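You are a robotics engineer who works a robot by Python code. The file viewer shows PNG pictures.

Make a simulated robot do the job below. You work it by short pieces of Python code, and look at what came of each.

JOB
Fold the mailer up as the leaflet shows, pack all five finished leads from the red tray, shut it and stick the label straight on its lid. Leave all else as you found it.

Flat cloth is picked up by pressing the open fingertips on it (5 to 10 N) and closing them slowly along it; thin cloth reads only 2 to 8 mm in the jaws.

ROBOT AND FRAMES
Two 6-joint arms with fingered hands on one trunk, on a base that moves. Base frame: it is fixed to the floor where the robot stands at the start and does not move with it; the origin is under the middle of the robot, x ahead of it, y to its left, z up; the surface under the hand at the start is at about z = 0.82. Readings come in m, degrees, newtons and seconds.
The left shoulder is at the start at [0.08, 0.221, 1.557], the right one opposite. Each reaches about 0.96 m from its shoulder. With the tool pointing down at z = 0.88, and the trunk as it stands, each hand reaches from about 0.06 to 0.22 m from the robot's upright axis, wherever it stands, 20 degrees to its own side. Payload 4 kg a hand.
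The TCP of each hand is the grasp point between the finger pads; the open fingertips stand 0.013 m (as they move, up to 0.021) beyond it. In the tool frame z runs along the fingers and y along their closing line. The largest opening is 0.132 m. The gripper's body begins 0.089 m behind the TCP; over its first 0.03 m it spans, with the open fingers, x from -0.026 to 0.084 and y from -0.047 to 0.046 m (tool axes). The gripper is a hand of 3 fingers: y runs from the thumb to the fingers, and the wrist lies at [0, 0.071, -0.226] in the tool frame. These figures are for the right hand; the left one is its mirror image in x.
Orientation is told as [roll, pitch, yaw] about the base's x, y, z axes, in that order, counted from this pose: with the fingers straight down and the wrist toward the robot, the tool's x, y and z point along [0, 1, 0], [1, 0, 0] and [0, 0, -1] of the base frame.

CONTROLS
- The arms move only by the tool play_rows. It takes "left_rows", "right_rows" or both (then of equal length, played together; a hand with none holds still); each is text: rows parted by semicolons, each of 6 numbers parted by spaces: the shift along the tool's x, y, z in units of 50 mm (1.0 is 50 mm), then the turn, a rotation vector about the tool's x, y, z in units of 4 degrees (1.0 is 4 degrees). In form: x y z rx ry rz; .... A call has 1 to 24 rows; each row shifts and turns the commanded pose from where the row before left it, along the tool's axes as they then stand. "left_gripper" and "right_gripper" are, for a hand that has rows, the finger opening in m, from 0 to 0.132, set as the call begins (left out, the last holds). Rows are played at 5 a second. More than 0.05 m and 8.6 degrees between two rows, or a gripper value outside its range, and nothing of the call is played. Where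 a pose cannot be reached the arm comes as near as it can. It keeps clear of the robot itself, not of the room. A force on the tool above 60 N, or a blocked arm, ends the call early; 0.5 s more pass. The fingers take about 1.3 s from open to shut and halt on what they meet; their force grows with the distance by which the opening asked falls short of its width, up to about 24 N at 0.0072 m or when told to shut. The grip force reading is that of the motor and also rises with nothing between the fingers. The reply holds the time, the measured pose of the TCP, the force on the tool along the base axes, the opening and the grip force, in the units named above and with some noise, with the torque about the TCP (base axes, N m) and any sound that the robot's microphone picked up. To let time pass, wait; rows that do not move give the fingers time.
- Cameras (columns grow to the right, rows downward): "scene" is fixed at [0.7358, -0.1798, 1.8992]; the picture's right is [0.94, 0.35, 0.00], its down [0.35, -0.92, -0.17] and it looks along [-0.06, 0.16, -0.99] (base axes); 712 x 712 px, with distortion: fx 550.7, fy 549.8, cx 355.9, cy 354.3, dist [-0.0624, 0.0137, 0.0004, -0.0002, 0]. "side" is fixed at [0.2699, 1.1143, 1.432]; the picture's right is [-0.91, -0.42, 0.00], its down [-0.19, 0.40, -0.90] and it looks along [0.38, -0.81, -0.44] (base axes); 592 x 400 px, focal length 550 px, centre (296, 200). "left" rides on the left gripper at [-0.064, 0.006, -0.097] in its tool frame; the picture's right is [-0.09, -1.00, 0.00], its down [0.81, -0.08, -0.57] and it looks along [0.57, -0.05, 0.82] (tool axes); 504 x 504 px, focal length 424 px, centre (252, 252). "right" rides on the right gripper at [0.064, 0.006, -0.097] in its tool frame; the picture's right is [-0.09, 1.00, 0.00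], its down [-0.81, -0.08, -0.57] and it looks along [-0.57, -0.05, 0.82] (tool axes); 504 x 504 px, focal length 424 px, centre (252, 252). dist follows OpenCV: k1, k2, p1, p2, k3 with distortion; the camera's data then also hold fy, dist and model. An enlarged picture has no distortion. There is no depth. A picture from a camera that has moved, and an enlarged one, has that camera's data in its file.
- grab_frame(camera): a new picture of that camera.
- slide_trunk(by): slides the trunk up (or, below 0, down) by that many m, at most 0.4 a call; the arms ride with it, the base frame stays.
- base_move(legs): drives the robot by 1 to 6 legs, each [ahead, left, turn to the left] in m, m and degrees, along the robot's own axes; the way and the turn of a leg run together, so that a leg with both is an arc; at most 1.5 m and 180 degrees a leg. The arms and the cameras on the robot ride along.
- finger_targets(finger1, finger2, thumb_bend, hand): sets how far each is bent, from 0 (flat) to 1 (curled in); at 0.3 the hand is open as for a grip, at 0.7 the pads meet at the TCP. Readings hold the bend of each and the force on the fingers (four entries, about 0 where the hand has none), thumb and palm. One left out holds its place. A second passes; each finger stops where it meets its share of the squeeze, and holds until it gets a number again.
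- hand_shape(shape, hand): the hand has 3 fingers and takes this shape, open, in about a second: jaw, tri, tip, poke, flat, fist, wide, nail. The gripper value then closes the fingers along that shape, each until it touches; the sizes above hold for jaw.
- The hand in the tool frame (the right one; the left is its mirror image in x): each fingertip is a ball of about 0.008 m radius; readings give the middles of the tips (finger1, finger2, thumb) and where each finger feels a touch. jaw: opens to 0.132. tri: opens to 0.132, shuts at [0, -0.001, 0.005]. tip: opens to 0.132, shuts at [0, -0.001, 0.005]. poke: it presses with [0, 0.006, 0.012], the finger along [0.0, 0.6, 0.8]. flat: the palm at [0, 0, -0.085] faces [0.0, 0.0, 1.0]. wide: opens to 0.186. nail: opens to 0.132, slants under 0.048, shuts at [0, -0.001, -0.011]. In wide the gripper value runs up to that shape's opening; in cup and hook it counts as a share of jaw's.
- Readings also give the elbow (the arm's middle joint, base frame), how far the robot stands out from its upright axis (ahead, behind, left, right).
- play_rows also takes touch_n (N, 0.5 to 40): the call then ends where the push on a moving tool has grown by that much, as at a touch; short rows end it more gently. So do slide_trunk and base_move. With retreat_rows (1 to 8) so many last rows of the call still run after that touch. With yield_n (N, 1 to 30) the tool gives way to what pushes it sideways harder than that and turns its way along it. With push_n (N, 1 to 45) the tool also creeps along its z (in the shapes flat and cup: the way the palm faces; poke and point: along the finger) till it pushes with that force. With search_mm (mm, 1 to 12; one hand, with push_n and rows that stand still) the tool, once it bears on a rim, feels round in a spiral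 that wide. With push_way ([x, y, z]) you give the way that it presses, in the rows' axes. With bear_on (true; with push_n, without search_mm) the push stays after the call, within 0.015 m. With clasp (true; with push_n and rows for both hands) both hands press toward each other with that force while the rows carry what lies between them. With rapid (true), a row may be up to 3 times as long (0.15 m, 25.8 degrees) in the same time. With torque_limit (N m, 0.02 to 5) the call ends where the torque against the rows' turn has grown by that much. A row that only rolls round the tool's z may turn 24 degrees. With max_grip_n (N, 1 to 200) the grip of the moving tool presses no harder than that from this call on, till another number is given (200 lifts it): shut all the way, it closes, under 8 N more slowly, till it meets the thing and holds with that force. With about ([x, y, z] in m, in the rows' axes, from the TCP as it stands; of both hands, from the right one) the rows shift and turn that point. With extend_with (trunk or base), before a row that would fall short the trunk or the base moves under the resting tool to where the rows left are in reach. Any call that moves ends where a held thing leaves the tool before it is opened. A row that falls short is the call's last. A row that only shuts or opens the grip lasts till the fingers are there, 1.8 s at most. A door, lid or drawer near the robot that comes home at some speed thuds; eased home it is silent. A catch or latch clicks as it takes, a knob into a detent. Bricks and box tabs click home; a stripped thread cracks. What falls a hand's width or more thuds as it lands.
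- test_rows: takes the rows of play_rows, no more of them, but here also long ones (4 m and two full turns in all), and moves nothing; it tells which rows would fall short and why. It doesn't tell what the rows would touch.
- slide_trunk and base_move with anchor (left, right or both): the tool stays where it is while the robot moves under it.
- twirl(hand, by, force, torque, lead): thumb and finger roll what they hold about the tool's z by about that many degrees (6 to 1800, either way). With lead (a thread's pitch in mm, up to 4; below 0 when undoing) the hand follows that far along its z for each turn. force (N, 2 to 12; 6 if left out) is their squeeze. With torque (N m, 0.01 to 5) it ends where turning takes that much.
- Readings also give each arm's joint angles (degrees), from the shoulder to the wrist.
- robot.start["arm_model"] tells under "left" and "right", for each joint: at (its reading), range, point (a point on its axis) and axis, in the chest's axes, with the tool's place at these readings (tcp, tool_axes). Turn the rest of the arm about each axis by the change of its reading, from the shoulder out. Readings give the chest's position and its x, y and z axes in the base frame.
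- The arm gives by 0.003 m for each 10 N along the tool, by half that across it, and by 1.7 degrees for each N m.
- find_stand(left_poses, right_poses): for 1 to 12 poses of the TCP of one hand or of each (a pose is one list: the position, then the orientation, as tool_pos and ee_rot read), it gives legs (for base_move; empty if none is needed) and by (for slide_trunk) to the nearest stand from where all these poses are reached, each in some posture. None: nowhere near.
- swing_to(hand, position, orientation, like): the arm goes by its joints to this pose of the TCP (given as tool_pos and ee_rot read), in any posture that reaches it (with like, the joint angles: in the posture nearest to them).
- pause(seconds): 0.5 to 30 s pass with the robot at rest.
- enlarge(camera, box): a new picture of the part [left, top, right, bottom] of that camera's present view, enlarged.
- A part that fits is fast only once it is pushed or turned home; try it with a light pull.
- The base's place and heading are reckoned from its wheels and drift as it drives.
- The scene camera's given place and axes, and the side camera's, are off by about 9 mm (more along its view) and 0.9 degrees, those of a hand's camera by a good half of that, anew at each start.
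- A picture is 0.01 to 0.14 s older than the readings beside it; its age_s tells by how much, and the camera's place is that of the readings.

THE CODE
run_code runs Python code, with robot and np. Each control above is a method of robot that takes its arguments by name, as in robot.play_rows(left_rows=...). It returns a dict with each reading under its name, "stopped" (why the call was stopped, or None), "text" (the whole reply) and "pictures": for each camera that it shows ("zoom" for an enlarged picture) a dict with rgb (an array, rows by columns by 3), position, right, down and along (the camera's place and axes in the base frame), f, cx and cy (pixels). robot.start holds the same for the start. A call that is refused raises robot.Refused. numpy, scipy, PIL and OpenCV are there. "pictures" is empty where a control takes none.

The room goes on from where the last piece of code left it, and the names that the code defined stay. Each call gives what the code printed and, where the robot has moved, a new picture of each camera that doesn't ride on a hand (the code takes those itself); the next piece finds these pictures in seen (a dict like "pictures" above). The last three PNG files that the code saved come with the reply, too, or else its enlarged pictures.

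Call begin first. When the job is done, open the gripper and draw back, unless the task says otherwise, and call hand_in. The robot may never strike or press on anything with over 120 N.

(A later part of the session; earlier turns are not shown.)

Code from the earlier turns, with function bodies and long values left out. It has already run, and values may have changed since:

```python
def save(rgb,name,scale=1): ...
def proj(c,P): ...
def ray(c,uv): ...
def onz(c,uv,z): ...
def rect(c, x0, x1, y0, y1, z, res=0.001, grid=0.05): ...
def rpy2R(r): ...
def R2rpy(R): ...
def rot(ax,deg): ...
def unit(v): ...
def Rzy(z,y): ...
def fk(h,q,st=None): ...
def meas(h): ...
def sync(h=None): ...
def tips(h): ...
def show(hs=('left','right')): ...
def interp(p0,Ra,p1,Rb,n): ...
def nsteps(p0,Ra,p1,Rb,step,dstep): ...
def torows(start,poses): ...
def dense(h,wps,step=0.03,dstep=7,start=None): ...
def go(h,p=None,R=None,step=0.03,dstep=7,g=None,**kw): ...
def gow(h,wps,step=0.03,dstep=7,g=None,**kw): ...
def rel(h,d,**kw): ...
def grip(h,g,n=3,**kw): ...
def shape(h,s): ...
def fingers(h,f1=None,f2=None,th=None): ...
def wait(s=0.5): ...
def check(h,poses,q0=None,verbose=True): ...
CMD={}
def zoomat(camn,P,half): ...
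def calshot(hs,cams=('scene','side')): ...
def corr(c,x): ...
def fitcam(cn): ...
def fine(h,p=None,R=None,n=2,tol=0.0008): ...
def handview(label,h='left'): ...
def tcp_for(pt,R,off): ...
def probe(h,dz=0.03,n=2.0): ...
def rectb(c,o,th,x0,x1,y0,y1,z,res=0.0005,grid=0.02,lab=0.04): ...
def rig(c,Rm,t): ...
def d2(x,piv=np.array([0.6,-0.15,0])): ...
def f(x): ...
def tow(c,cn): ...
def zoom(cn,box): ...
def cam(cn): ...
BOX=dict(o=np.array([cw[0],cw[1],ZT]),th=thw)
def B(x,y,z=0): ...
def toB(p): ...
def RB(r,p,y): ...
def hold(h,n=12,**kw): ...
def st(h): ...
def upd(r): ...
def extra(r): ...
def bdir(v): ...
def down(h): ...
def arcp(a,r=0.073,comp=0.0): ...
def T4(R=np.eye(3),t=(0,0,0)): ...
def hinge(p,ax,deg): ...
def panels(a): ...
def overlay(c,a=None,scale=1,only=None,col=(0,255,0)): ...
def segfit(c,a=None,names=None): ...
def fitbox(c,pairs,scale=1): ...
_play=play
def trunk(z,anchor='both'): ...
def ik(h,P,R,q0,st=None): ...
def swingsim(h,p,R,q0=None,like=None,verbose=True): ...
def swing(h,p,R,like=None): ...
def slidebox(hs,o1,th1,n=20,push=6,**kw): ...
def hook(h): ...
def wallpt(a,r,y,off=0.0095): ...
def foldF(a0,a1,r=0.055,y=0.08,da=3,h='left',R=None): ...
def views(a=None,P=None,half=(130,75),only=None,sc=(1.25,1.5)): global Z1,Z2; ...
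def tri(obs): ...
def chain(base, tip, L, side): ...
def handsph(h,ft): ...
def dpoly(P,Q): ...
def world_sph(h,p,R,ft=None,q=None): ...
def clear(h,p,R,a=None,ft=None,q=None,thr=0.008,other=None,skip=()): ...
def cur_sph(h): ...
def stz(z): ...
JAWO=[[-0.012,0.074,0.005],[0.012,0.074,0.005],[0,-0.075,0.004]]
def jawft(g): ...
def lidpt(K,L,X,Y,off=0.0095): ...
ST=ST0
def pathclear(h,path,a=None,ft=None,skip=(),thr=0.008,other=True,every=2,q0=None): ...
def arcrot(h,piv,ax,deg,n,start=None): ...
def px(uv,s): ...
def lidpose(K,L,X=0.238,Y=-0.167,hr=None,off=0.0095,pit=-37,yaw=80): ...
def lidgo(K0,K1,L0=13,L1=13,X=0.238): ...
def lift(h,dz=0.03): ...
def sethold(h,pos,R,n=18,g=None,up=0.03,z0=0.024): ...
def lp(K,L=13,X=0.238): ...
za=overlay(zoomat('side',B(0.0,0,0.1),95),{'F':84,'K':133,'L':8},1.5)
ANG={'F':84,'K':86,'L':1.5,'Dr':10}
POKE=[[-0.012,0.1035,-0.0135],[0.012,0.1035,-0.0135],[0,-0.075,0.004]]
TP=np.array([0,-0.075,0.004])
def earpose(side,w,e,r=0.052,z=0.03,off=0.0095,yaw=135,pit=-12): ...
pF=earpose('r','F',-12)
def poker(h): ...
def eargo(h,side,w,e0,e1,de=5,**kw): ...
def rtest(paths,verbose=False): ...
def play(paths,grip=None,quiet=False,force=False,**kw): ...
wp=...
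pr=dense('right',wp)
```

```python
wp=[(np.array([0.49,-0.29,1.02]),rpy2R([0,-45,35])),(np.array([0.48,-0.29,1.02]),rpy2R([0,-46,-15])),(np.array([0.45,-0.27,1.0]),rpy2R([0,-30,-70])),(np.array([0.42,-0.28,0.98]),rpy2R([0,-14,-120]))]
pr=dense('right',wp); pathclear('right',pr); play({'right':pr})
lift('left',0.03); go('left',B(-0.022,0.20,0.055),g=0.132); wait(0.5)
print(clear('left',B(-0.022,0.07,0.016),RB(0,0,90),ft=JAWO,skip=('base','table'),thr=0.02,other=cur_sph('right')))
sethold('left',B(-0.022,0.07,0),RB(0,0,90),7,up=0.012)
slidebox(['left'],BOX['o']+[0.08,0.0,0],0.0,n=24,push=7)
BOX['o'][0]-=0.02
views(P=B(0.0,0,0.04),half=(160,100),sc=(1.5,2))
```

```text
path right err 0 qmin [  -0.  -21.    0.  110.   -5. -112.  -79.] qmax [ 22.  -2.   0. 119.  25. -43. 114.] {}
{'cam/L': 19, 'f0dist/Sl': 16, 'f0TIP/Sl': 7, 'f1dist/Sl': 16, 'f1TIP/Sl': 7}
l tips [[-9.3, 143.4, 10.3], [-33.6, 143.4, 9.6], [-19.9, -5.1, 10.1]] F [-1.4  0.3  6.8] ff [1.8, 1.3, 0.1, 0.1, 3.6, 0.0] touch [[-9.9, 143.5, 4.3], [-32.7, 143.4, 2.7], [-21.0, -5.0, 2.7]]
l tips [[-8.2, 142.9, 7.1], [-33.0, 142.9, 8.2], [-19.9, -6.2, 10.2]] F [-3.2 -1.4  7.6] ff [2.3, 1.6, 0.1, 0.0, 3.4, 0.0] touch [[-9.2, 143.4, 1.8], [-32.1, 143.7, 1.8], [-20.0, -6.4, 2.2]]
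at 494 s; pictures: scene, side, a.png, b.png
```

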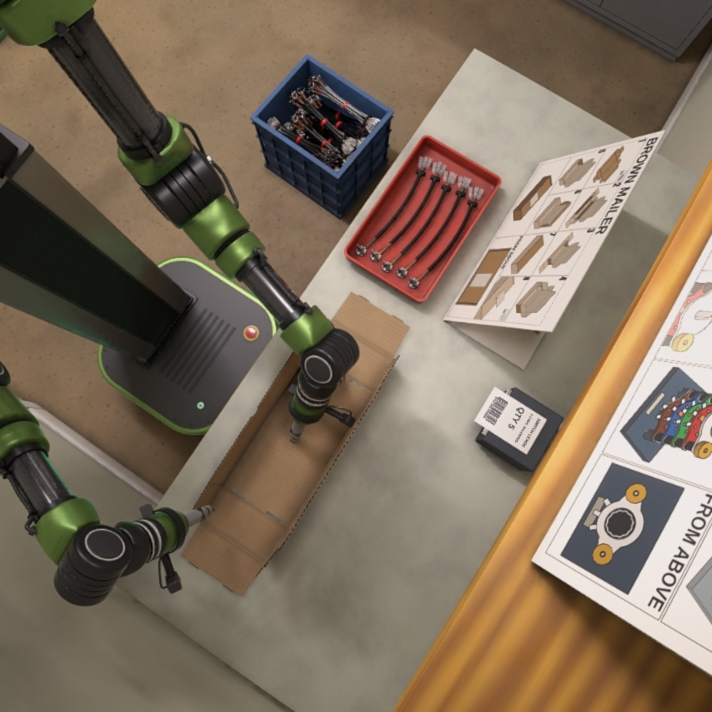

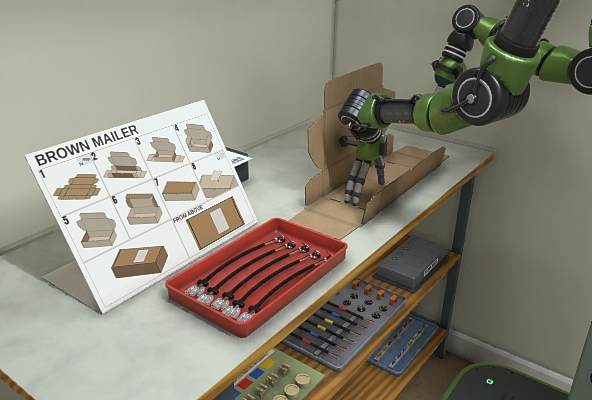

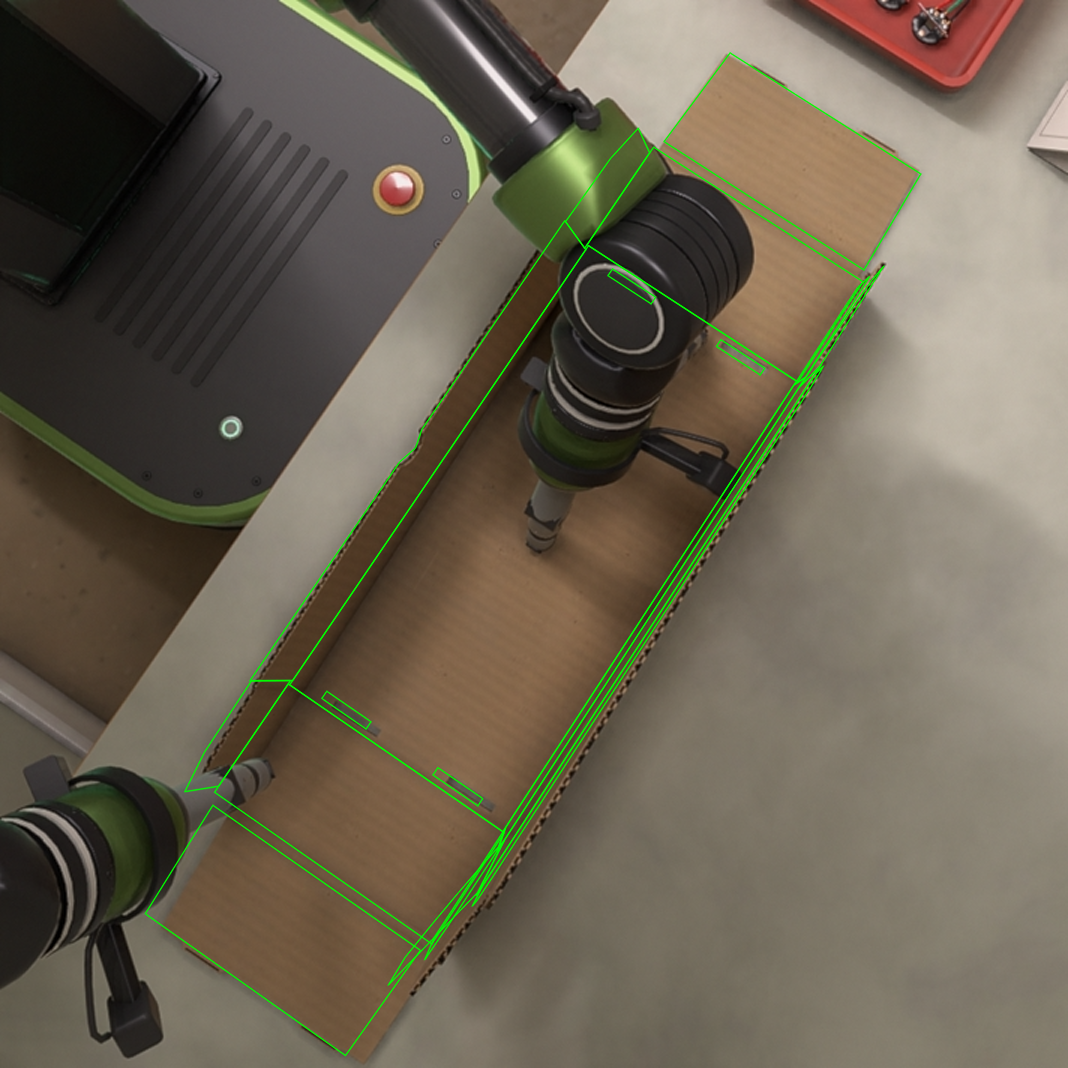

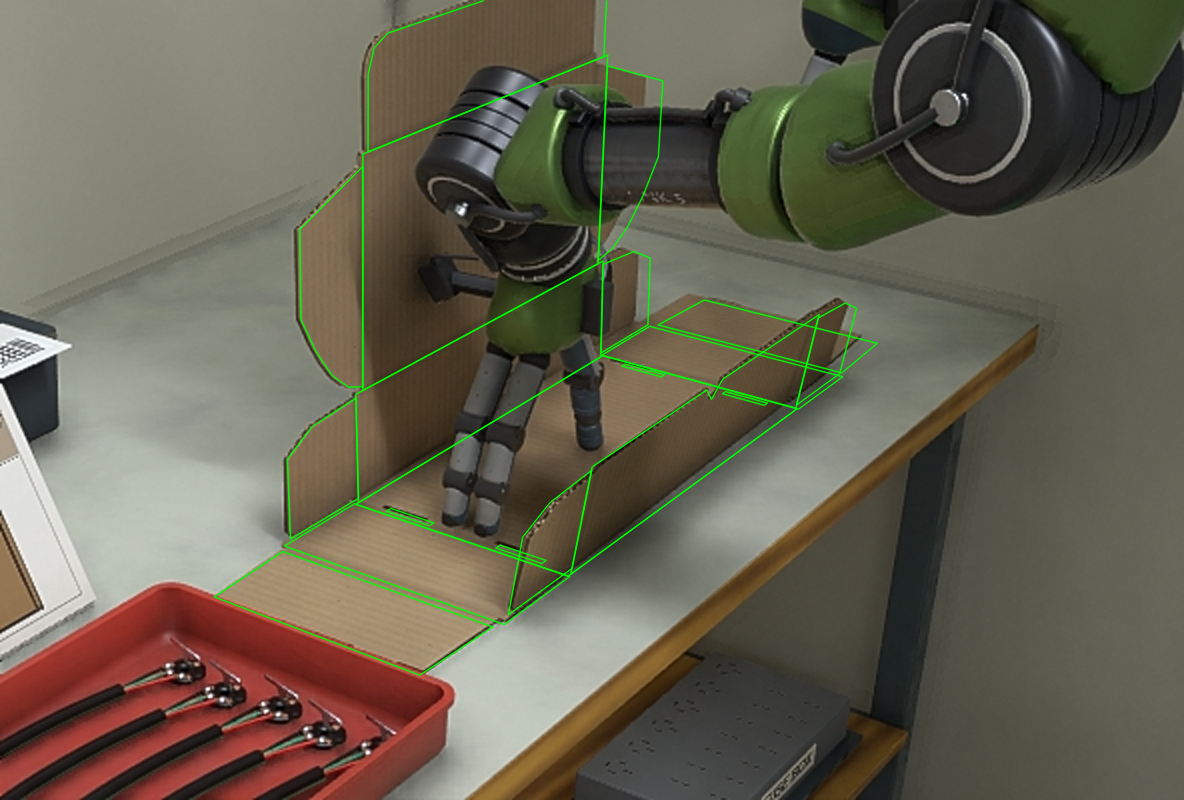

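```python
fitbox(Z1,[((-40,-151.5,3),(357,718)),((40,-151.5,3),(469,791)),((40,151.5,3),(741,358)),((71,309,3),(917,174)),((71,-309,3),(362,1064))],1.5)
sethold('left',B(-0.028,0.07,0),RB(0,0,90),25,up=0.015)
def eargo(h,side,w,e0,e1,de=5,**kw):
    n=int(np.ceil(abs(e1-e0)/de))
    play({h:[earpose(side,w,e,**kw) for e in np.linspace(e0,e1,n+1)[1:]]+[earpose(side,w,e1,**kw)]*3}); print(e1,'F',ST[h+'_mean force'],end=' '); st(h)
def cornerview(Y,a=None,only=('F','e','K','slot','S','I'),hs=70):
    global Z1,Z2
    Z1=zoomat('scene',B(0,Y,0.04),hs); Z2=zoomat('side',B(0,Y,0.04),45)
    save(overlay(Z1,a,1.25,only),'a.png'); save(overlay(Z2,a,1.5,only),'b.png')
pF=earpose('r','F',-12); pr=dense('right',[(pF[0]+[0,0,0.07],pF[1]),pF],step=0.02); pathclear('right',pr); play({'right':pr}); fine('right')
eargo('right','r','F',-12,45); eargo('right','r','F',45,90); eargo('right','r','F',90,124)
za=overlay(zoomat('scene',B(0,-0.16,0.04),70),{**ANG,'eFr':122},1.25,['F','eFr'])
eargo('right','r','F',124,55); wait(1)
cornerview(-0.16,{**ANG,'eFr':88}); save(za,'c.png')
```

```text
box [ 0.5049 -0.0333  1.1647] [-1.8  0.7 -0.7  2.1  1.4 -0.5  1.9 -3.5 -0.6  0.6]
l tips [[-14.1, 143.8, 7.8], [-38.2, 143.0, 9.4], [-26.7, -6.9, 9.1]] F [-5.7  0.3 25. ] ff [9.4, 4.7, 0.0, 0.1, 10.5, 0.0] touch [[-15.0, 146.5, 3.0], [-38.4, 143.5, 2.8], [-26.3, -7.4, 1.5]]
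path right err 0 qmin [ 13. -15.   0. 101.  25. -94. 112.] qmax [ 17.  -7.   0. 113.  26. -75. 117.] {}
45 F [-1.08, -0.6, 0.03] r tips [[-161.4, -329.5, 81.5], [-177.6, -312.2, 82.1], [-48.6, -198.6, 27.3]] F [-1.2 -0.8  0.4] ff [0.1, 0.0, 0.1, 0.0, 1.1, 0.1] touch [None, None, [-43.5, -194.3, 50.2]]
90 F [-0.54, -1.14, 0.19] r tips [[-141.8, -293.5, 80.8], [-157.9, -276.1, 81.4], [-29.7, -164.3, 27.8]] F [-0.2 -0.9 -0.3] ff [0.1, 0.0, 0.0, 0.1, 0.7, 0.1] touch [None, None, [-27.5, -154.9, 26.8]]
124 F [-0.02, -1.16, 0.2] r tips [[-145.4, -264.8, 83.2], [-161.5, -247.5, 83.8], [-33.3, -135.7, 30.2]] F [-0.5 -1.2  0.4] ff [0.1, 0.0, 0.0, 0.0, 1.0, 0.0] touch [None, None, [-37.4, -129.1, 27.8]]
55 F [-0.13, 0.18, -0.04] r tips [[-155.2, -322.9, 80.7], [-171.4, -305.6, 81.3], [-42.7, -192.9, 26.1]] F [ 0.1 -0.7 -0.4] ff [0.0, 0.0, 0.1, 0.0, 0.1, 0.1] touch None
at 522 s; pictures: scene, side, a.png, b.png, c.png
```

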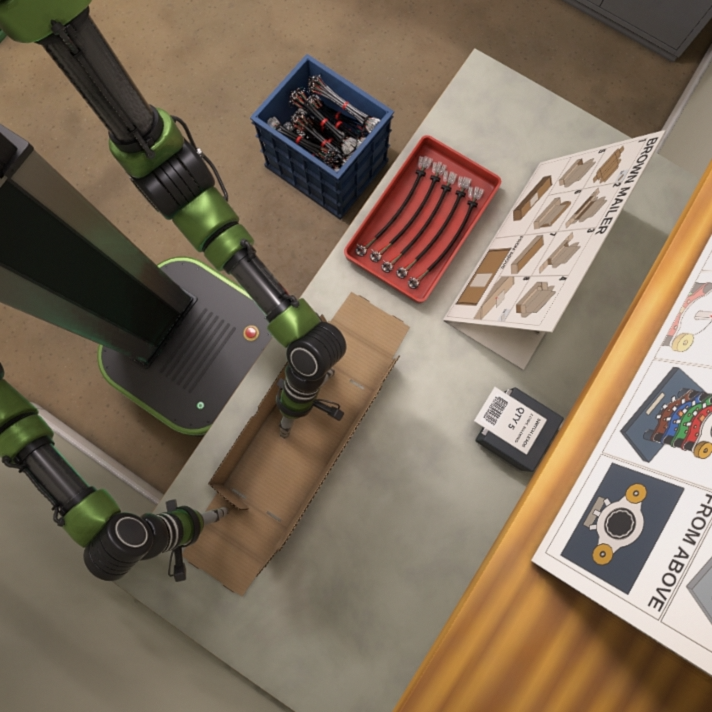

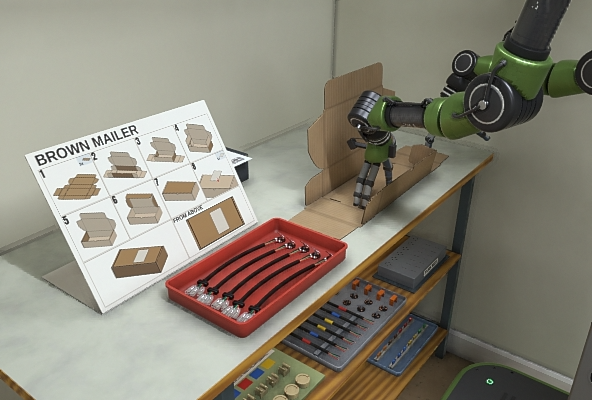

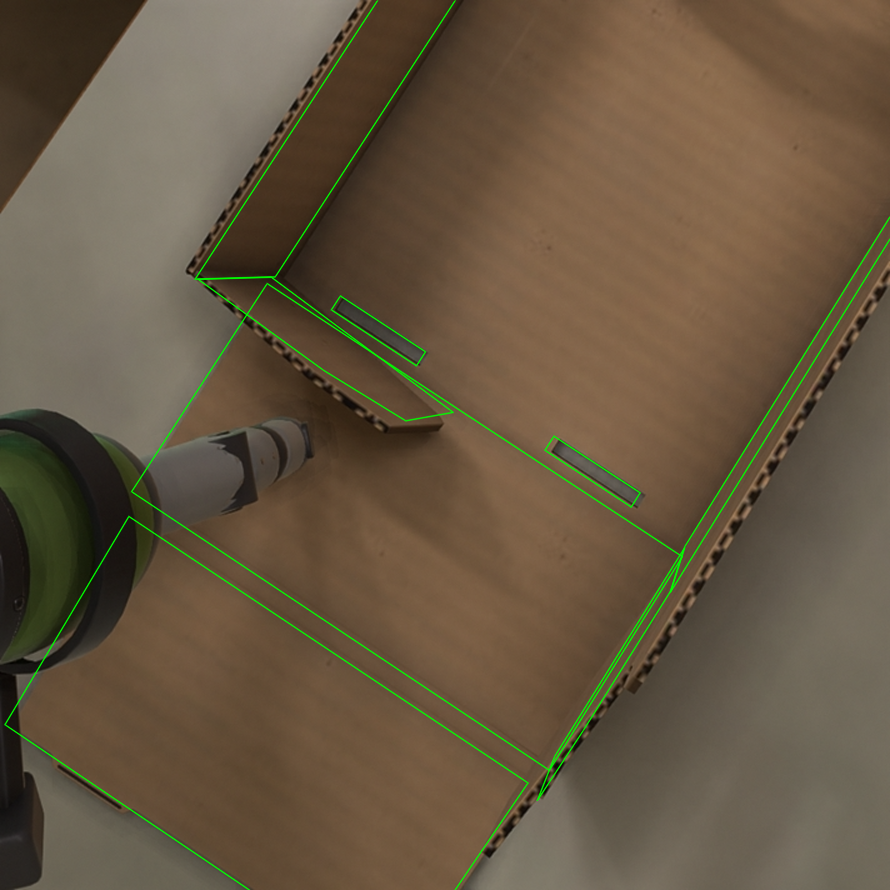

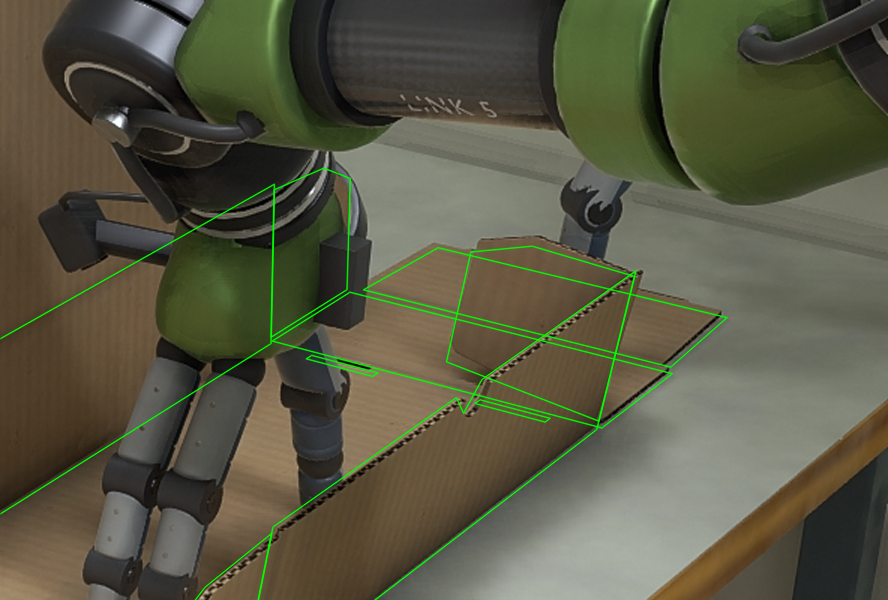

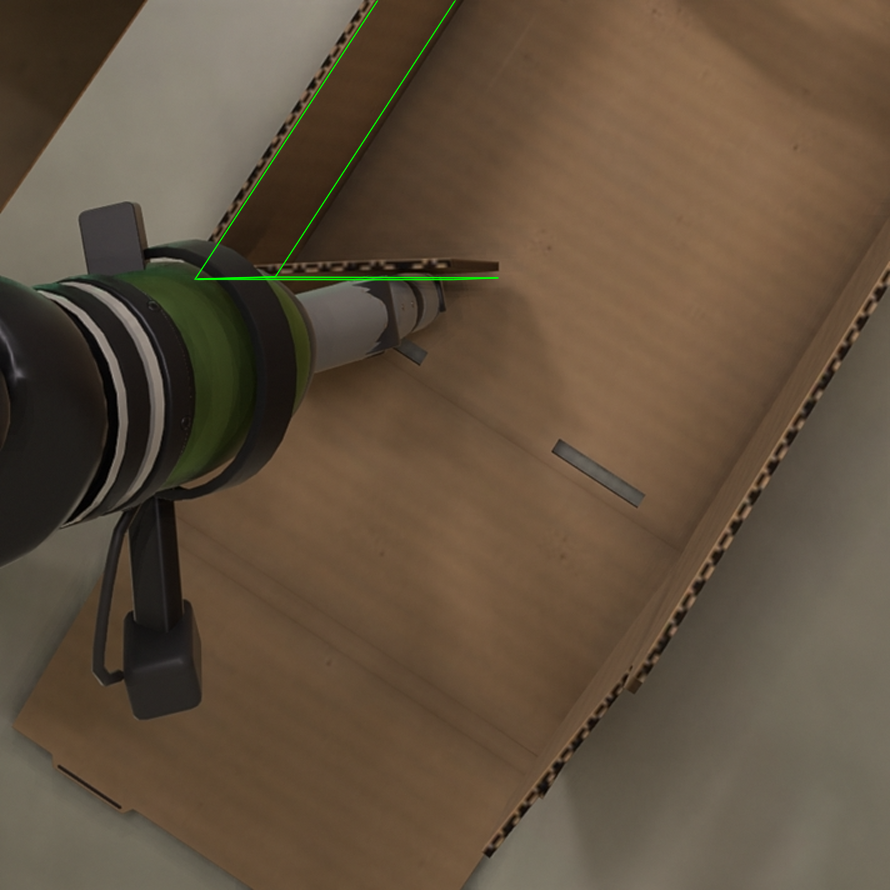

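```python
ANG['F']=82
eargo('right','r','F',55,131,de=6); wait(1); eargo('right','r','F',131,65,de=6); ANG['eFr']=91
def ep2(side,e):
    return earpose(side,'K',e,r=np.interp(e,[0,45],[0.060,0.052]),pit=np.interp(e,[0,60],[-2,-12]))
h='right'; side='r'
p1=ep2(side,-12)
pr=dense(h,[(CMD[h][0]+bdir([0,-0.06,0]),None),(p1[0]+bdir([-0.02,-0.035,0]),p1[1]),(p1[0]+bdir([0,-0.025,0]),p1[1]),p1],step=0.015)
pathclear(h,pr,every=1)
for e in (0,20,45,60): print(e,clear(h,*ep2(side,e),{**ANG,'eKr':e}))
cornerview(-0.16)
```

```text
131 F [0.63, -1.02, 0.01] r tips [[-148.8, -257.8, 82.5], [-164.9, -240.4, 83.1], [-35.8, -128.2, 28.1]] F [ 0.3 -1.4  0.1] ff [0.0, 0.1, 0.1, 0.1, 1.1, 0.1] touch [None, None, [-40.3, -123.4, 26.9]]
65 F [-0.15, 0.1, 0.08] r tips [[-149.3, -315.5, 81.6], [-165.4, -298.1, 82.2], [-36.6, -185.7, 27.0]] F [ 0.1 -0.3 -0.4] ff [0.0, 0.1, 0.1, 0.1, 0.0, 0.0] touch None
path right err 0 qmin [ 13.  -6.   0.  65.  25. -77. 104.] qmax [ 21.  15.   0.  93.  37. -65. 116.] {'thdist/eKr': -1}
0 {'thdist/eKr': -9, 'thTIP/eKr': 0}
20 {'thdist/eKr': -8, 'thTIP/eKr': 0}
45 {'thdist/eKr': -2, 'thTIP/eKr': 0}
60 {'thdist/eKr': 1, 'thTIP/eKr': 0}
at 529 s; pictures: scene, side, a.png, b.png
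```

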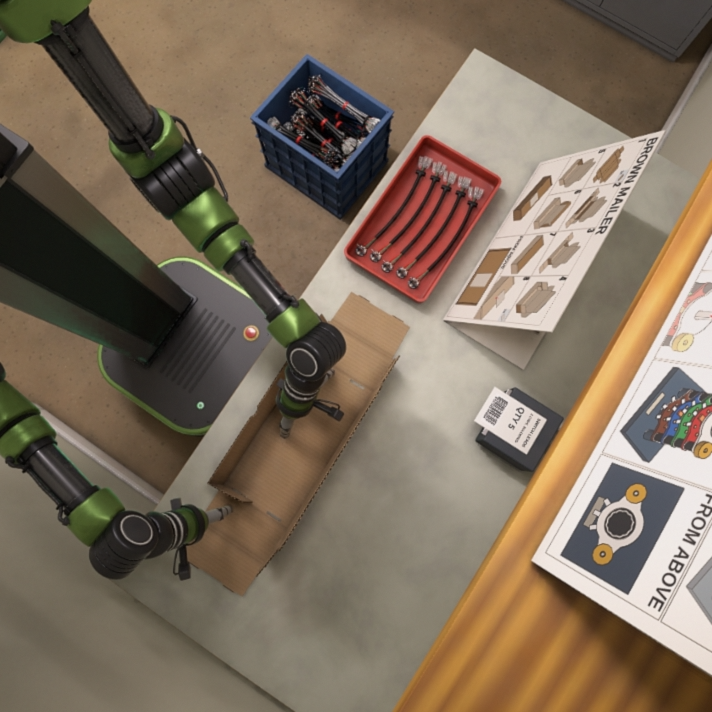

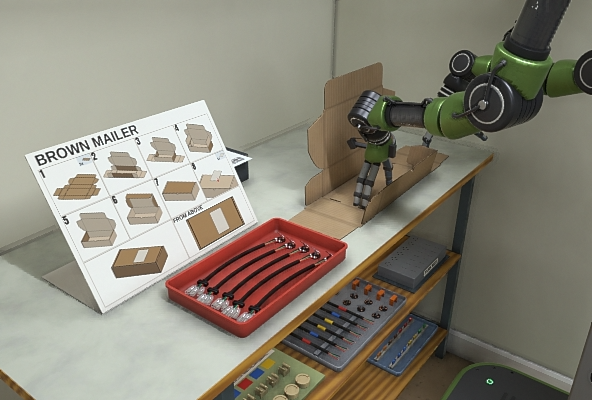

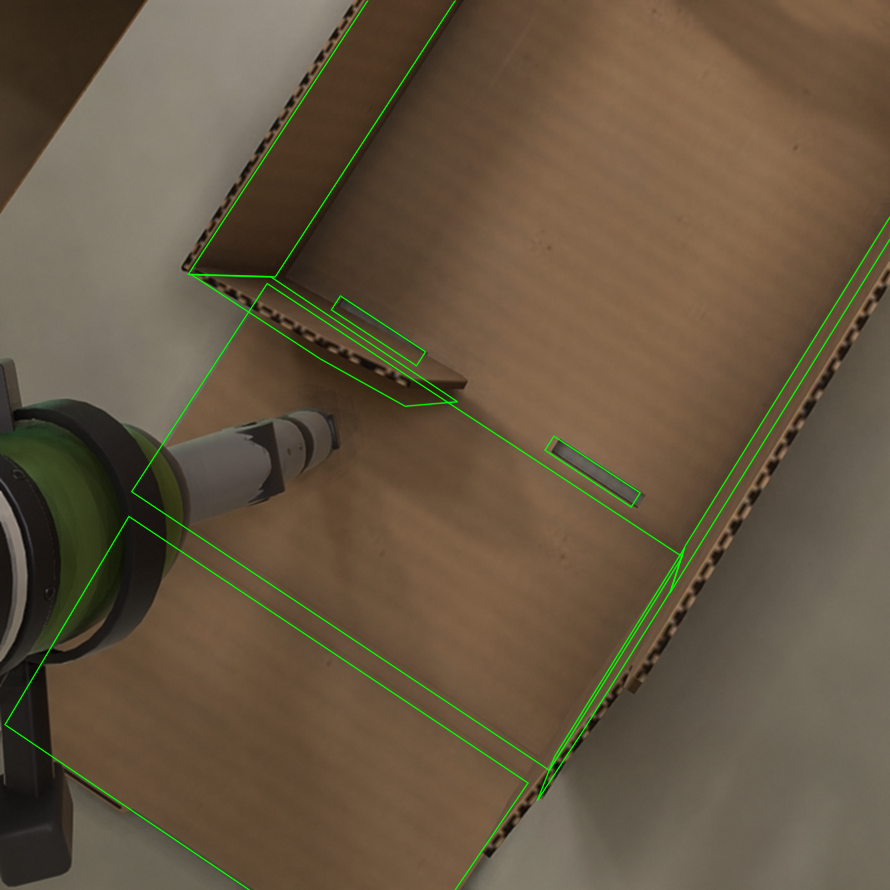

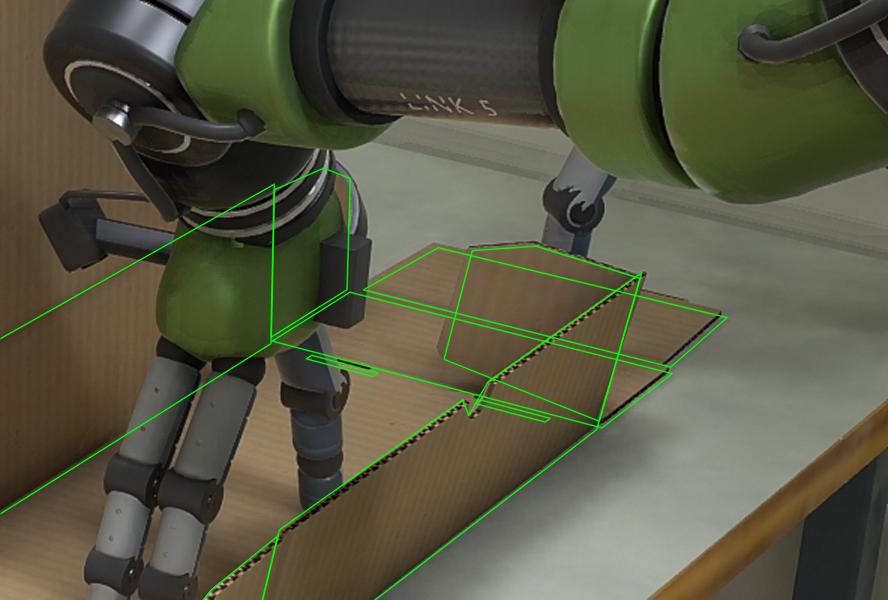

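```python
ANG.update(F=81,eFr=95)
def ep2(side,e):
    return earpose(side,'K',e,r=np.interp(e,[0,45],[0.058,0.052]),pit=np.interp(e,[0,60],[-2,-12]),off=np.interp(e,[0,45],[0.016,0.0095]))
def eargoK(h,side,e0,e1,de=5):
    n=int(np.ceil(abs(e1-e0)/de))
    play({h:[ep2(side,e) for e in np.linspace(e0,e1,n+1)[1:]]+[ep2(side,e1)]*3}); print(e1,'F',ST[h+'_mean force'],end=' '); st(h)
p1=ep2(side,-10)
pr=dense(h,[(CMD[h][0]+bdir([0,-0.06,0]),None),(p1[0]+bdir([-0.02,-0.04,0]),p1[1]),(p1[0]+bdir([0,-0.03,0]),p1[1]),p1],step=0.015)
pathclear(h,pr,every=1); play({h:pr}); st(h)
eargoK(h,side,-10,45); eargoK(h,side,45,90); eargoK(h,side,90,128); eargoK(h,side,128,65); wait(1)
ANG['eKr']=91; cornerview(-0.16)
```

```text
path right err 0 qmin [ 13.  -6.   0.  64.  25. -77. 103.] qmax [ 21.  16.   0.  93.  37. -65. 116.] {'thdist/eKr': 3}
r tips [[-13.0, -343.6, 50.8], [-29.2, -326.3, 51.6], [104.5, -209.0, 26.8]] F [-0.   0.1 -0.4] ff [0.0, 0.0, 0.1, 0.0, 0.0, 0.0] touch None
45 F [1.13, -1.88, 0.06] r tips [[-65.4, -331.2, 74.3], [-81.7, -313.9, 75.1], [48.5, -199.2, 28.2]] F [ 1.4 -1.4  0.1] ff [0.0, 0.0, 0.0, 0.1, 2.2, 0.1] touch [None, None, [39.7, -196.6, 53.7]]
90 F [0.46, -1.44, 0.01] r tips [[-86.4, -294.8, 81.2], [-102.5, -277.4, 81.8], [26.5, -164.8, 27.5]] F [ 1.  -1.8 -0.1] ff [0.0, 0.1, 0.1, 0.0, 1.5, 0.1] touch [None, None, [29.8, -155.9, 28.2]]
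128 F [-0.77, -0.78, 0.25] r tips [[-81.5, -261.2, 81.2], [-97.8, -243.9, 81.8], [30.3, -132.4, 28.0]] F [-1.4 -1.   0. ] ff [0.0, 0.1, 0.0, 0.1, 1.0, 0.0] touch [None, None, [33.5, -121.4, 28.1]]
65 F [-0.26, -0.18, 0.02] r tips [[-77.1, -315.3, 80.9], [-93.4, -298.0, 81.5], [35.0, -184.6, 27.0]] F [-0.1  0.3 -0.3] ff [0.1, 0.0, 0.1, 0.0, 0.1, 0.0] touch None
at 546 s; pictures: scene, side, a.png, b.png
```

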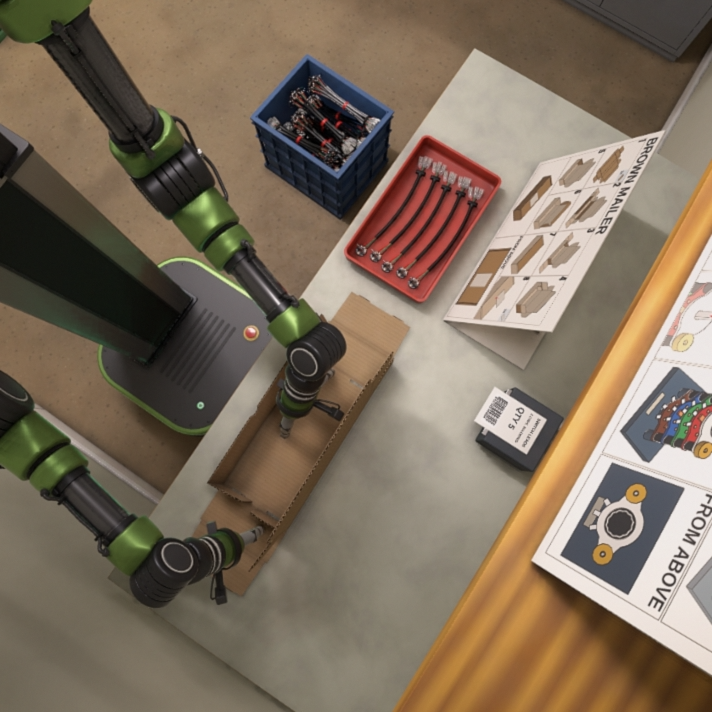

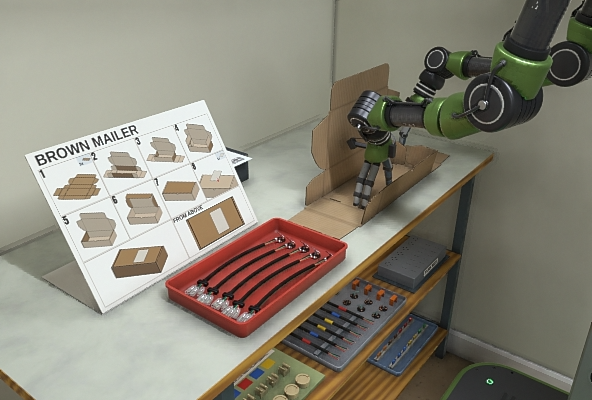

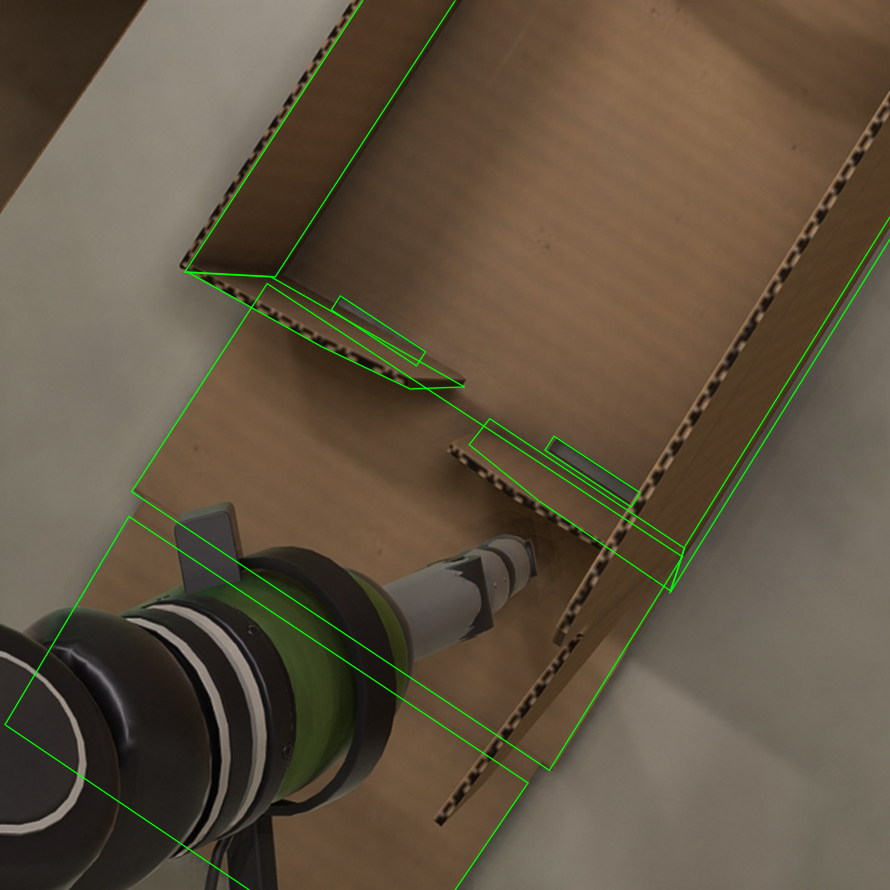

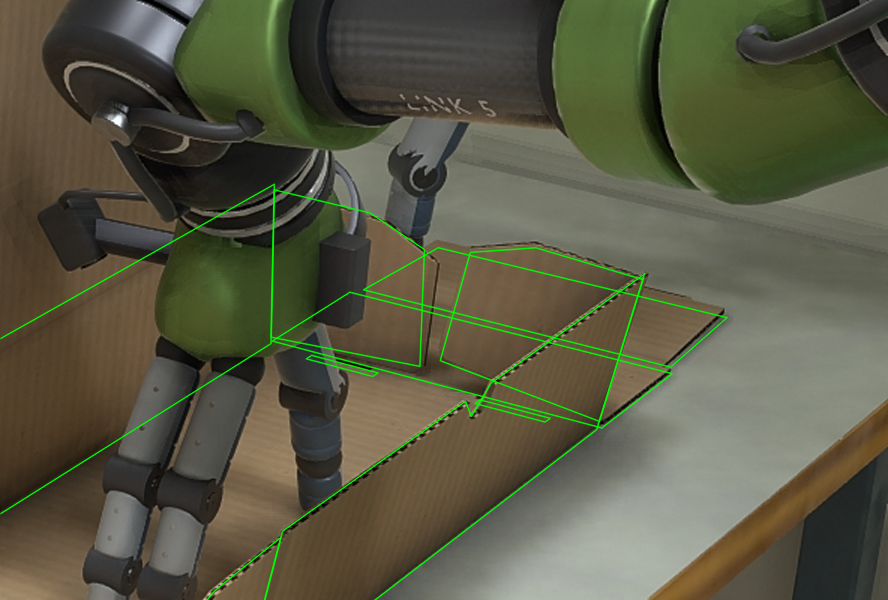

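```python
ANG.update(K=89,eKr=89,F=80.5)
lift('left',0.09)
pF=earpose('l','F',-12)
pl=dense('left',[(B(-0.07,0.17,0.13),RB(0,-8,110)),(pF[0]+[0,0,0.085],pF[1])],step=0.02); pathclear('left',pl); play({'left':pl}); poker('left')
sync('right'); gow('right',[(CMD['right'][0]+bdir([-0.045,-0.01,0.0]),None),(CMD['right'][0]+bdir([-0.045,-0.01,0.085]),None)],step=0.02); shape('right','jaw')
pr=dense('right',[(B(-0.04,-0.12,0.11),RB(0,0,-90)),(B(-0.028,-0.055,0.11),None),(B(-0.028,-0.055,0.04),None)],step=0.02); pathclear('right',pr); play({'right':pr})
sethold('right',B(-0.028,-0.055,0),RB(0,0,-90),25,up=0.0)
pl=dense('left',[pF],step=0.02); pathclear('left',pl); play({'left':pl}); fine('left')
cornerview(0.16)
```

```text
path left err 0 qmin [-15. -20.   0.  92.  20. -84. 108.] qmax [  3.   3.   0. 119.  37. -81. 133.] {}
[[-0.012, 0.1041, -0.0141], [0.0123, 0.1035, -0.013], [0.0005, -0.0751, 0.0036]]
path right err 0 qmin [ -9.  -2.   0.  78.  27. -95.  92.] qmax [ 10.   5.   0. 103.  40. -80. 119.] {}
r tips [[-16.8, -129.4, 8.5], [-40.5, -129.0, 9.3], [-29.5, 22.4, 9.1]] F [-2.8 -0.4 25.4] ff [5.3, 8.6, 0.1, 0.1, 12.0, 0.0] touch [[-18.1, -129.6, 2.9], [-41.5, -131.4, 3.1], [-29.2, 21.2, 3.8]]
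path left err 0 qmin [  3. -19.   0. 105.  21. -79. 128.] qmax [  3. -18.   0. 117.  22. -68. 132.] {'thTIP/eFl': 5}
at 577 s; pictures: scene, side, a.png, b.png
```

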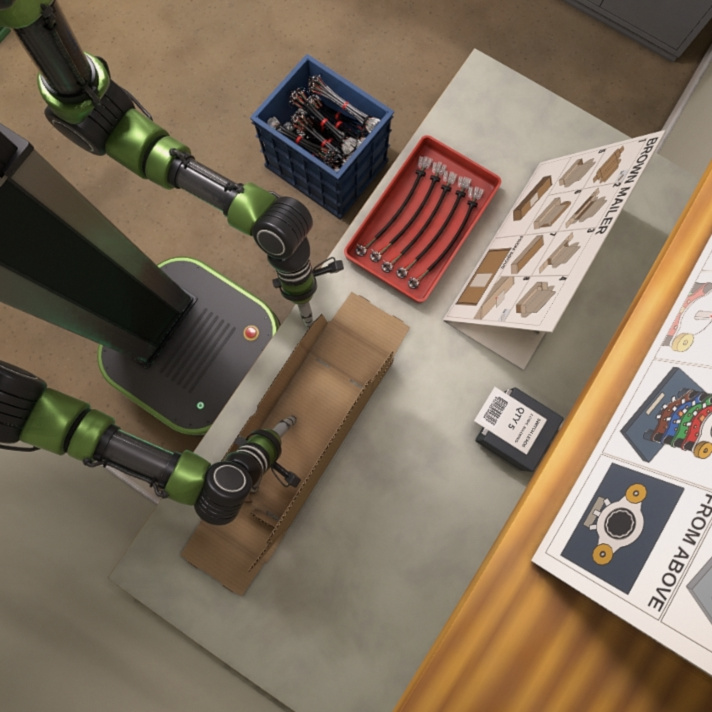

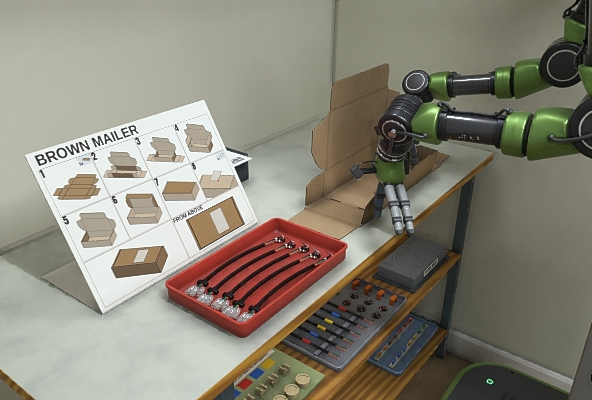

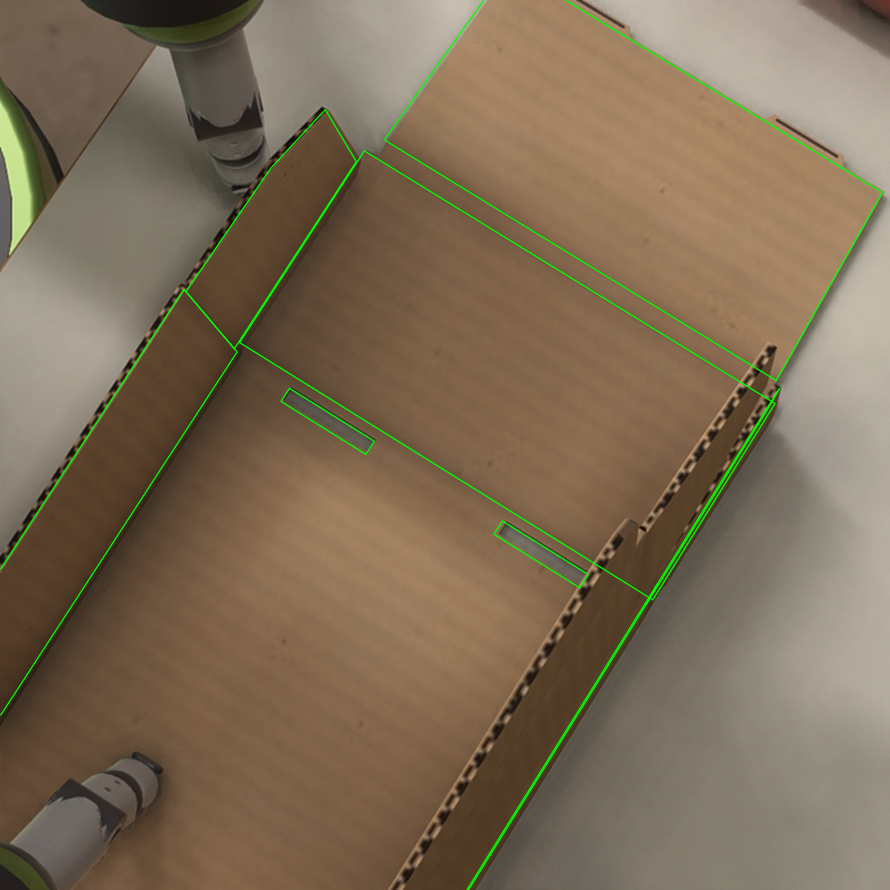

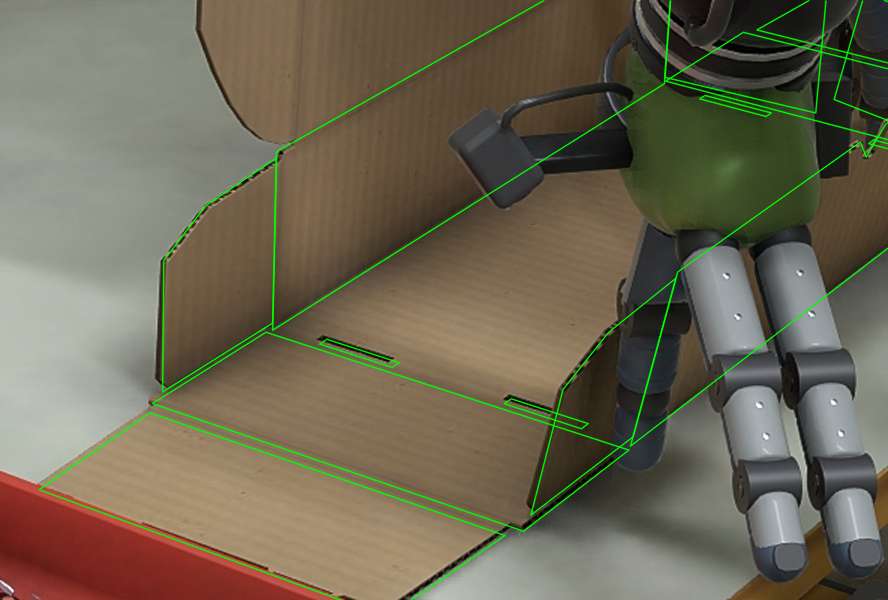

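```python
h='left'; side='l'
eargo(h,side,'F',-12,45); eargo(h,side,'F',45,90); eargo(h,side,'F',90,128); eargo(h,side,'F',128,65,de=6); ANG['eFl']=91
p1=ep2(side,-10); up=np.array([0,0,0.012])
pl=dense(h,[(CMD[h][0]+bdir([0,0.05,0])+up,None),(p1[0]+bdir([-0.035,0.034,0])+up,p1[1]),(p1[0]+bdir([0,0.03,0])+up,p1[1]),p1],step=0.015)
res=pathclear(h,pl,every=1,thr=0.02)
cornerview(0.16)
```

```text
45 F [-1.0, 0.57, -0.02] l tips [[-165.9, 329.0, 84.4], [-182.8, 311.6, 83.1], [-53.7, 199.8, 29.7]] F [-0.5  0.4 -0.9] ff [0.0, 0.0, 0.0, 0.0, 1.3, 0.1] touch [None, None, [-47.0, 195.0, 50.1]]
90 F [-0.6, 1.17, 0.2] l tips [[-144.0, 294.9, 85.7], [-160.9, 277.4, 84.4], [-31.2, 166.7, 29.7]] F [-0.5  0.9 -0.2] ff [0.0, 0.0, 0.0, 0.0, 0.9, 0.0] touch [None, None, [-29.4, 156.7, 30.7]]
128 F [-0.03, 1.42, 0.48] l tips [[-147.2, 260.5, 85.4], [-164.1, 243.1, 84.1], [-34.4, 132.3, 29.4]] F [ 0.2  1.  -0.5] ff [0.0, 0.0, 0.0, 0.1, 1.0, 0.0] touch [None, None, [-39.8, 125.5, 29.1]]
65 F [-0.06, 0.32, -0.07] l tips [[-152.3, 314.4, 84.9], [-169.3, 297.0, 83.6], [-39.3, 185.0, 29.7]] F [ 0.9 -0.5  0.2] ff [0.0, 0.0, 0.0, 0.0, 0.0, 0.1] touch None
path left err 0 qmin [  2.  -9.   0.  72.  21. -73. 115.] qmax [ 13.  10.   0.  98.  34. -60. 130.] {'thTIP/eKl': 6, 'thdist/eKl': 5, 'f0TIP/tray': 15, 'f1TIP/tray': 20, 'thprox/eKl': 9, 'palm/Dl': 11}
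at 589 s; pictures: scene, side, a.png, b.png
```

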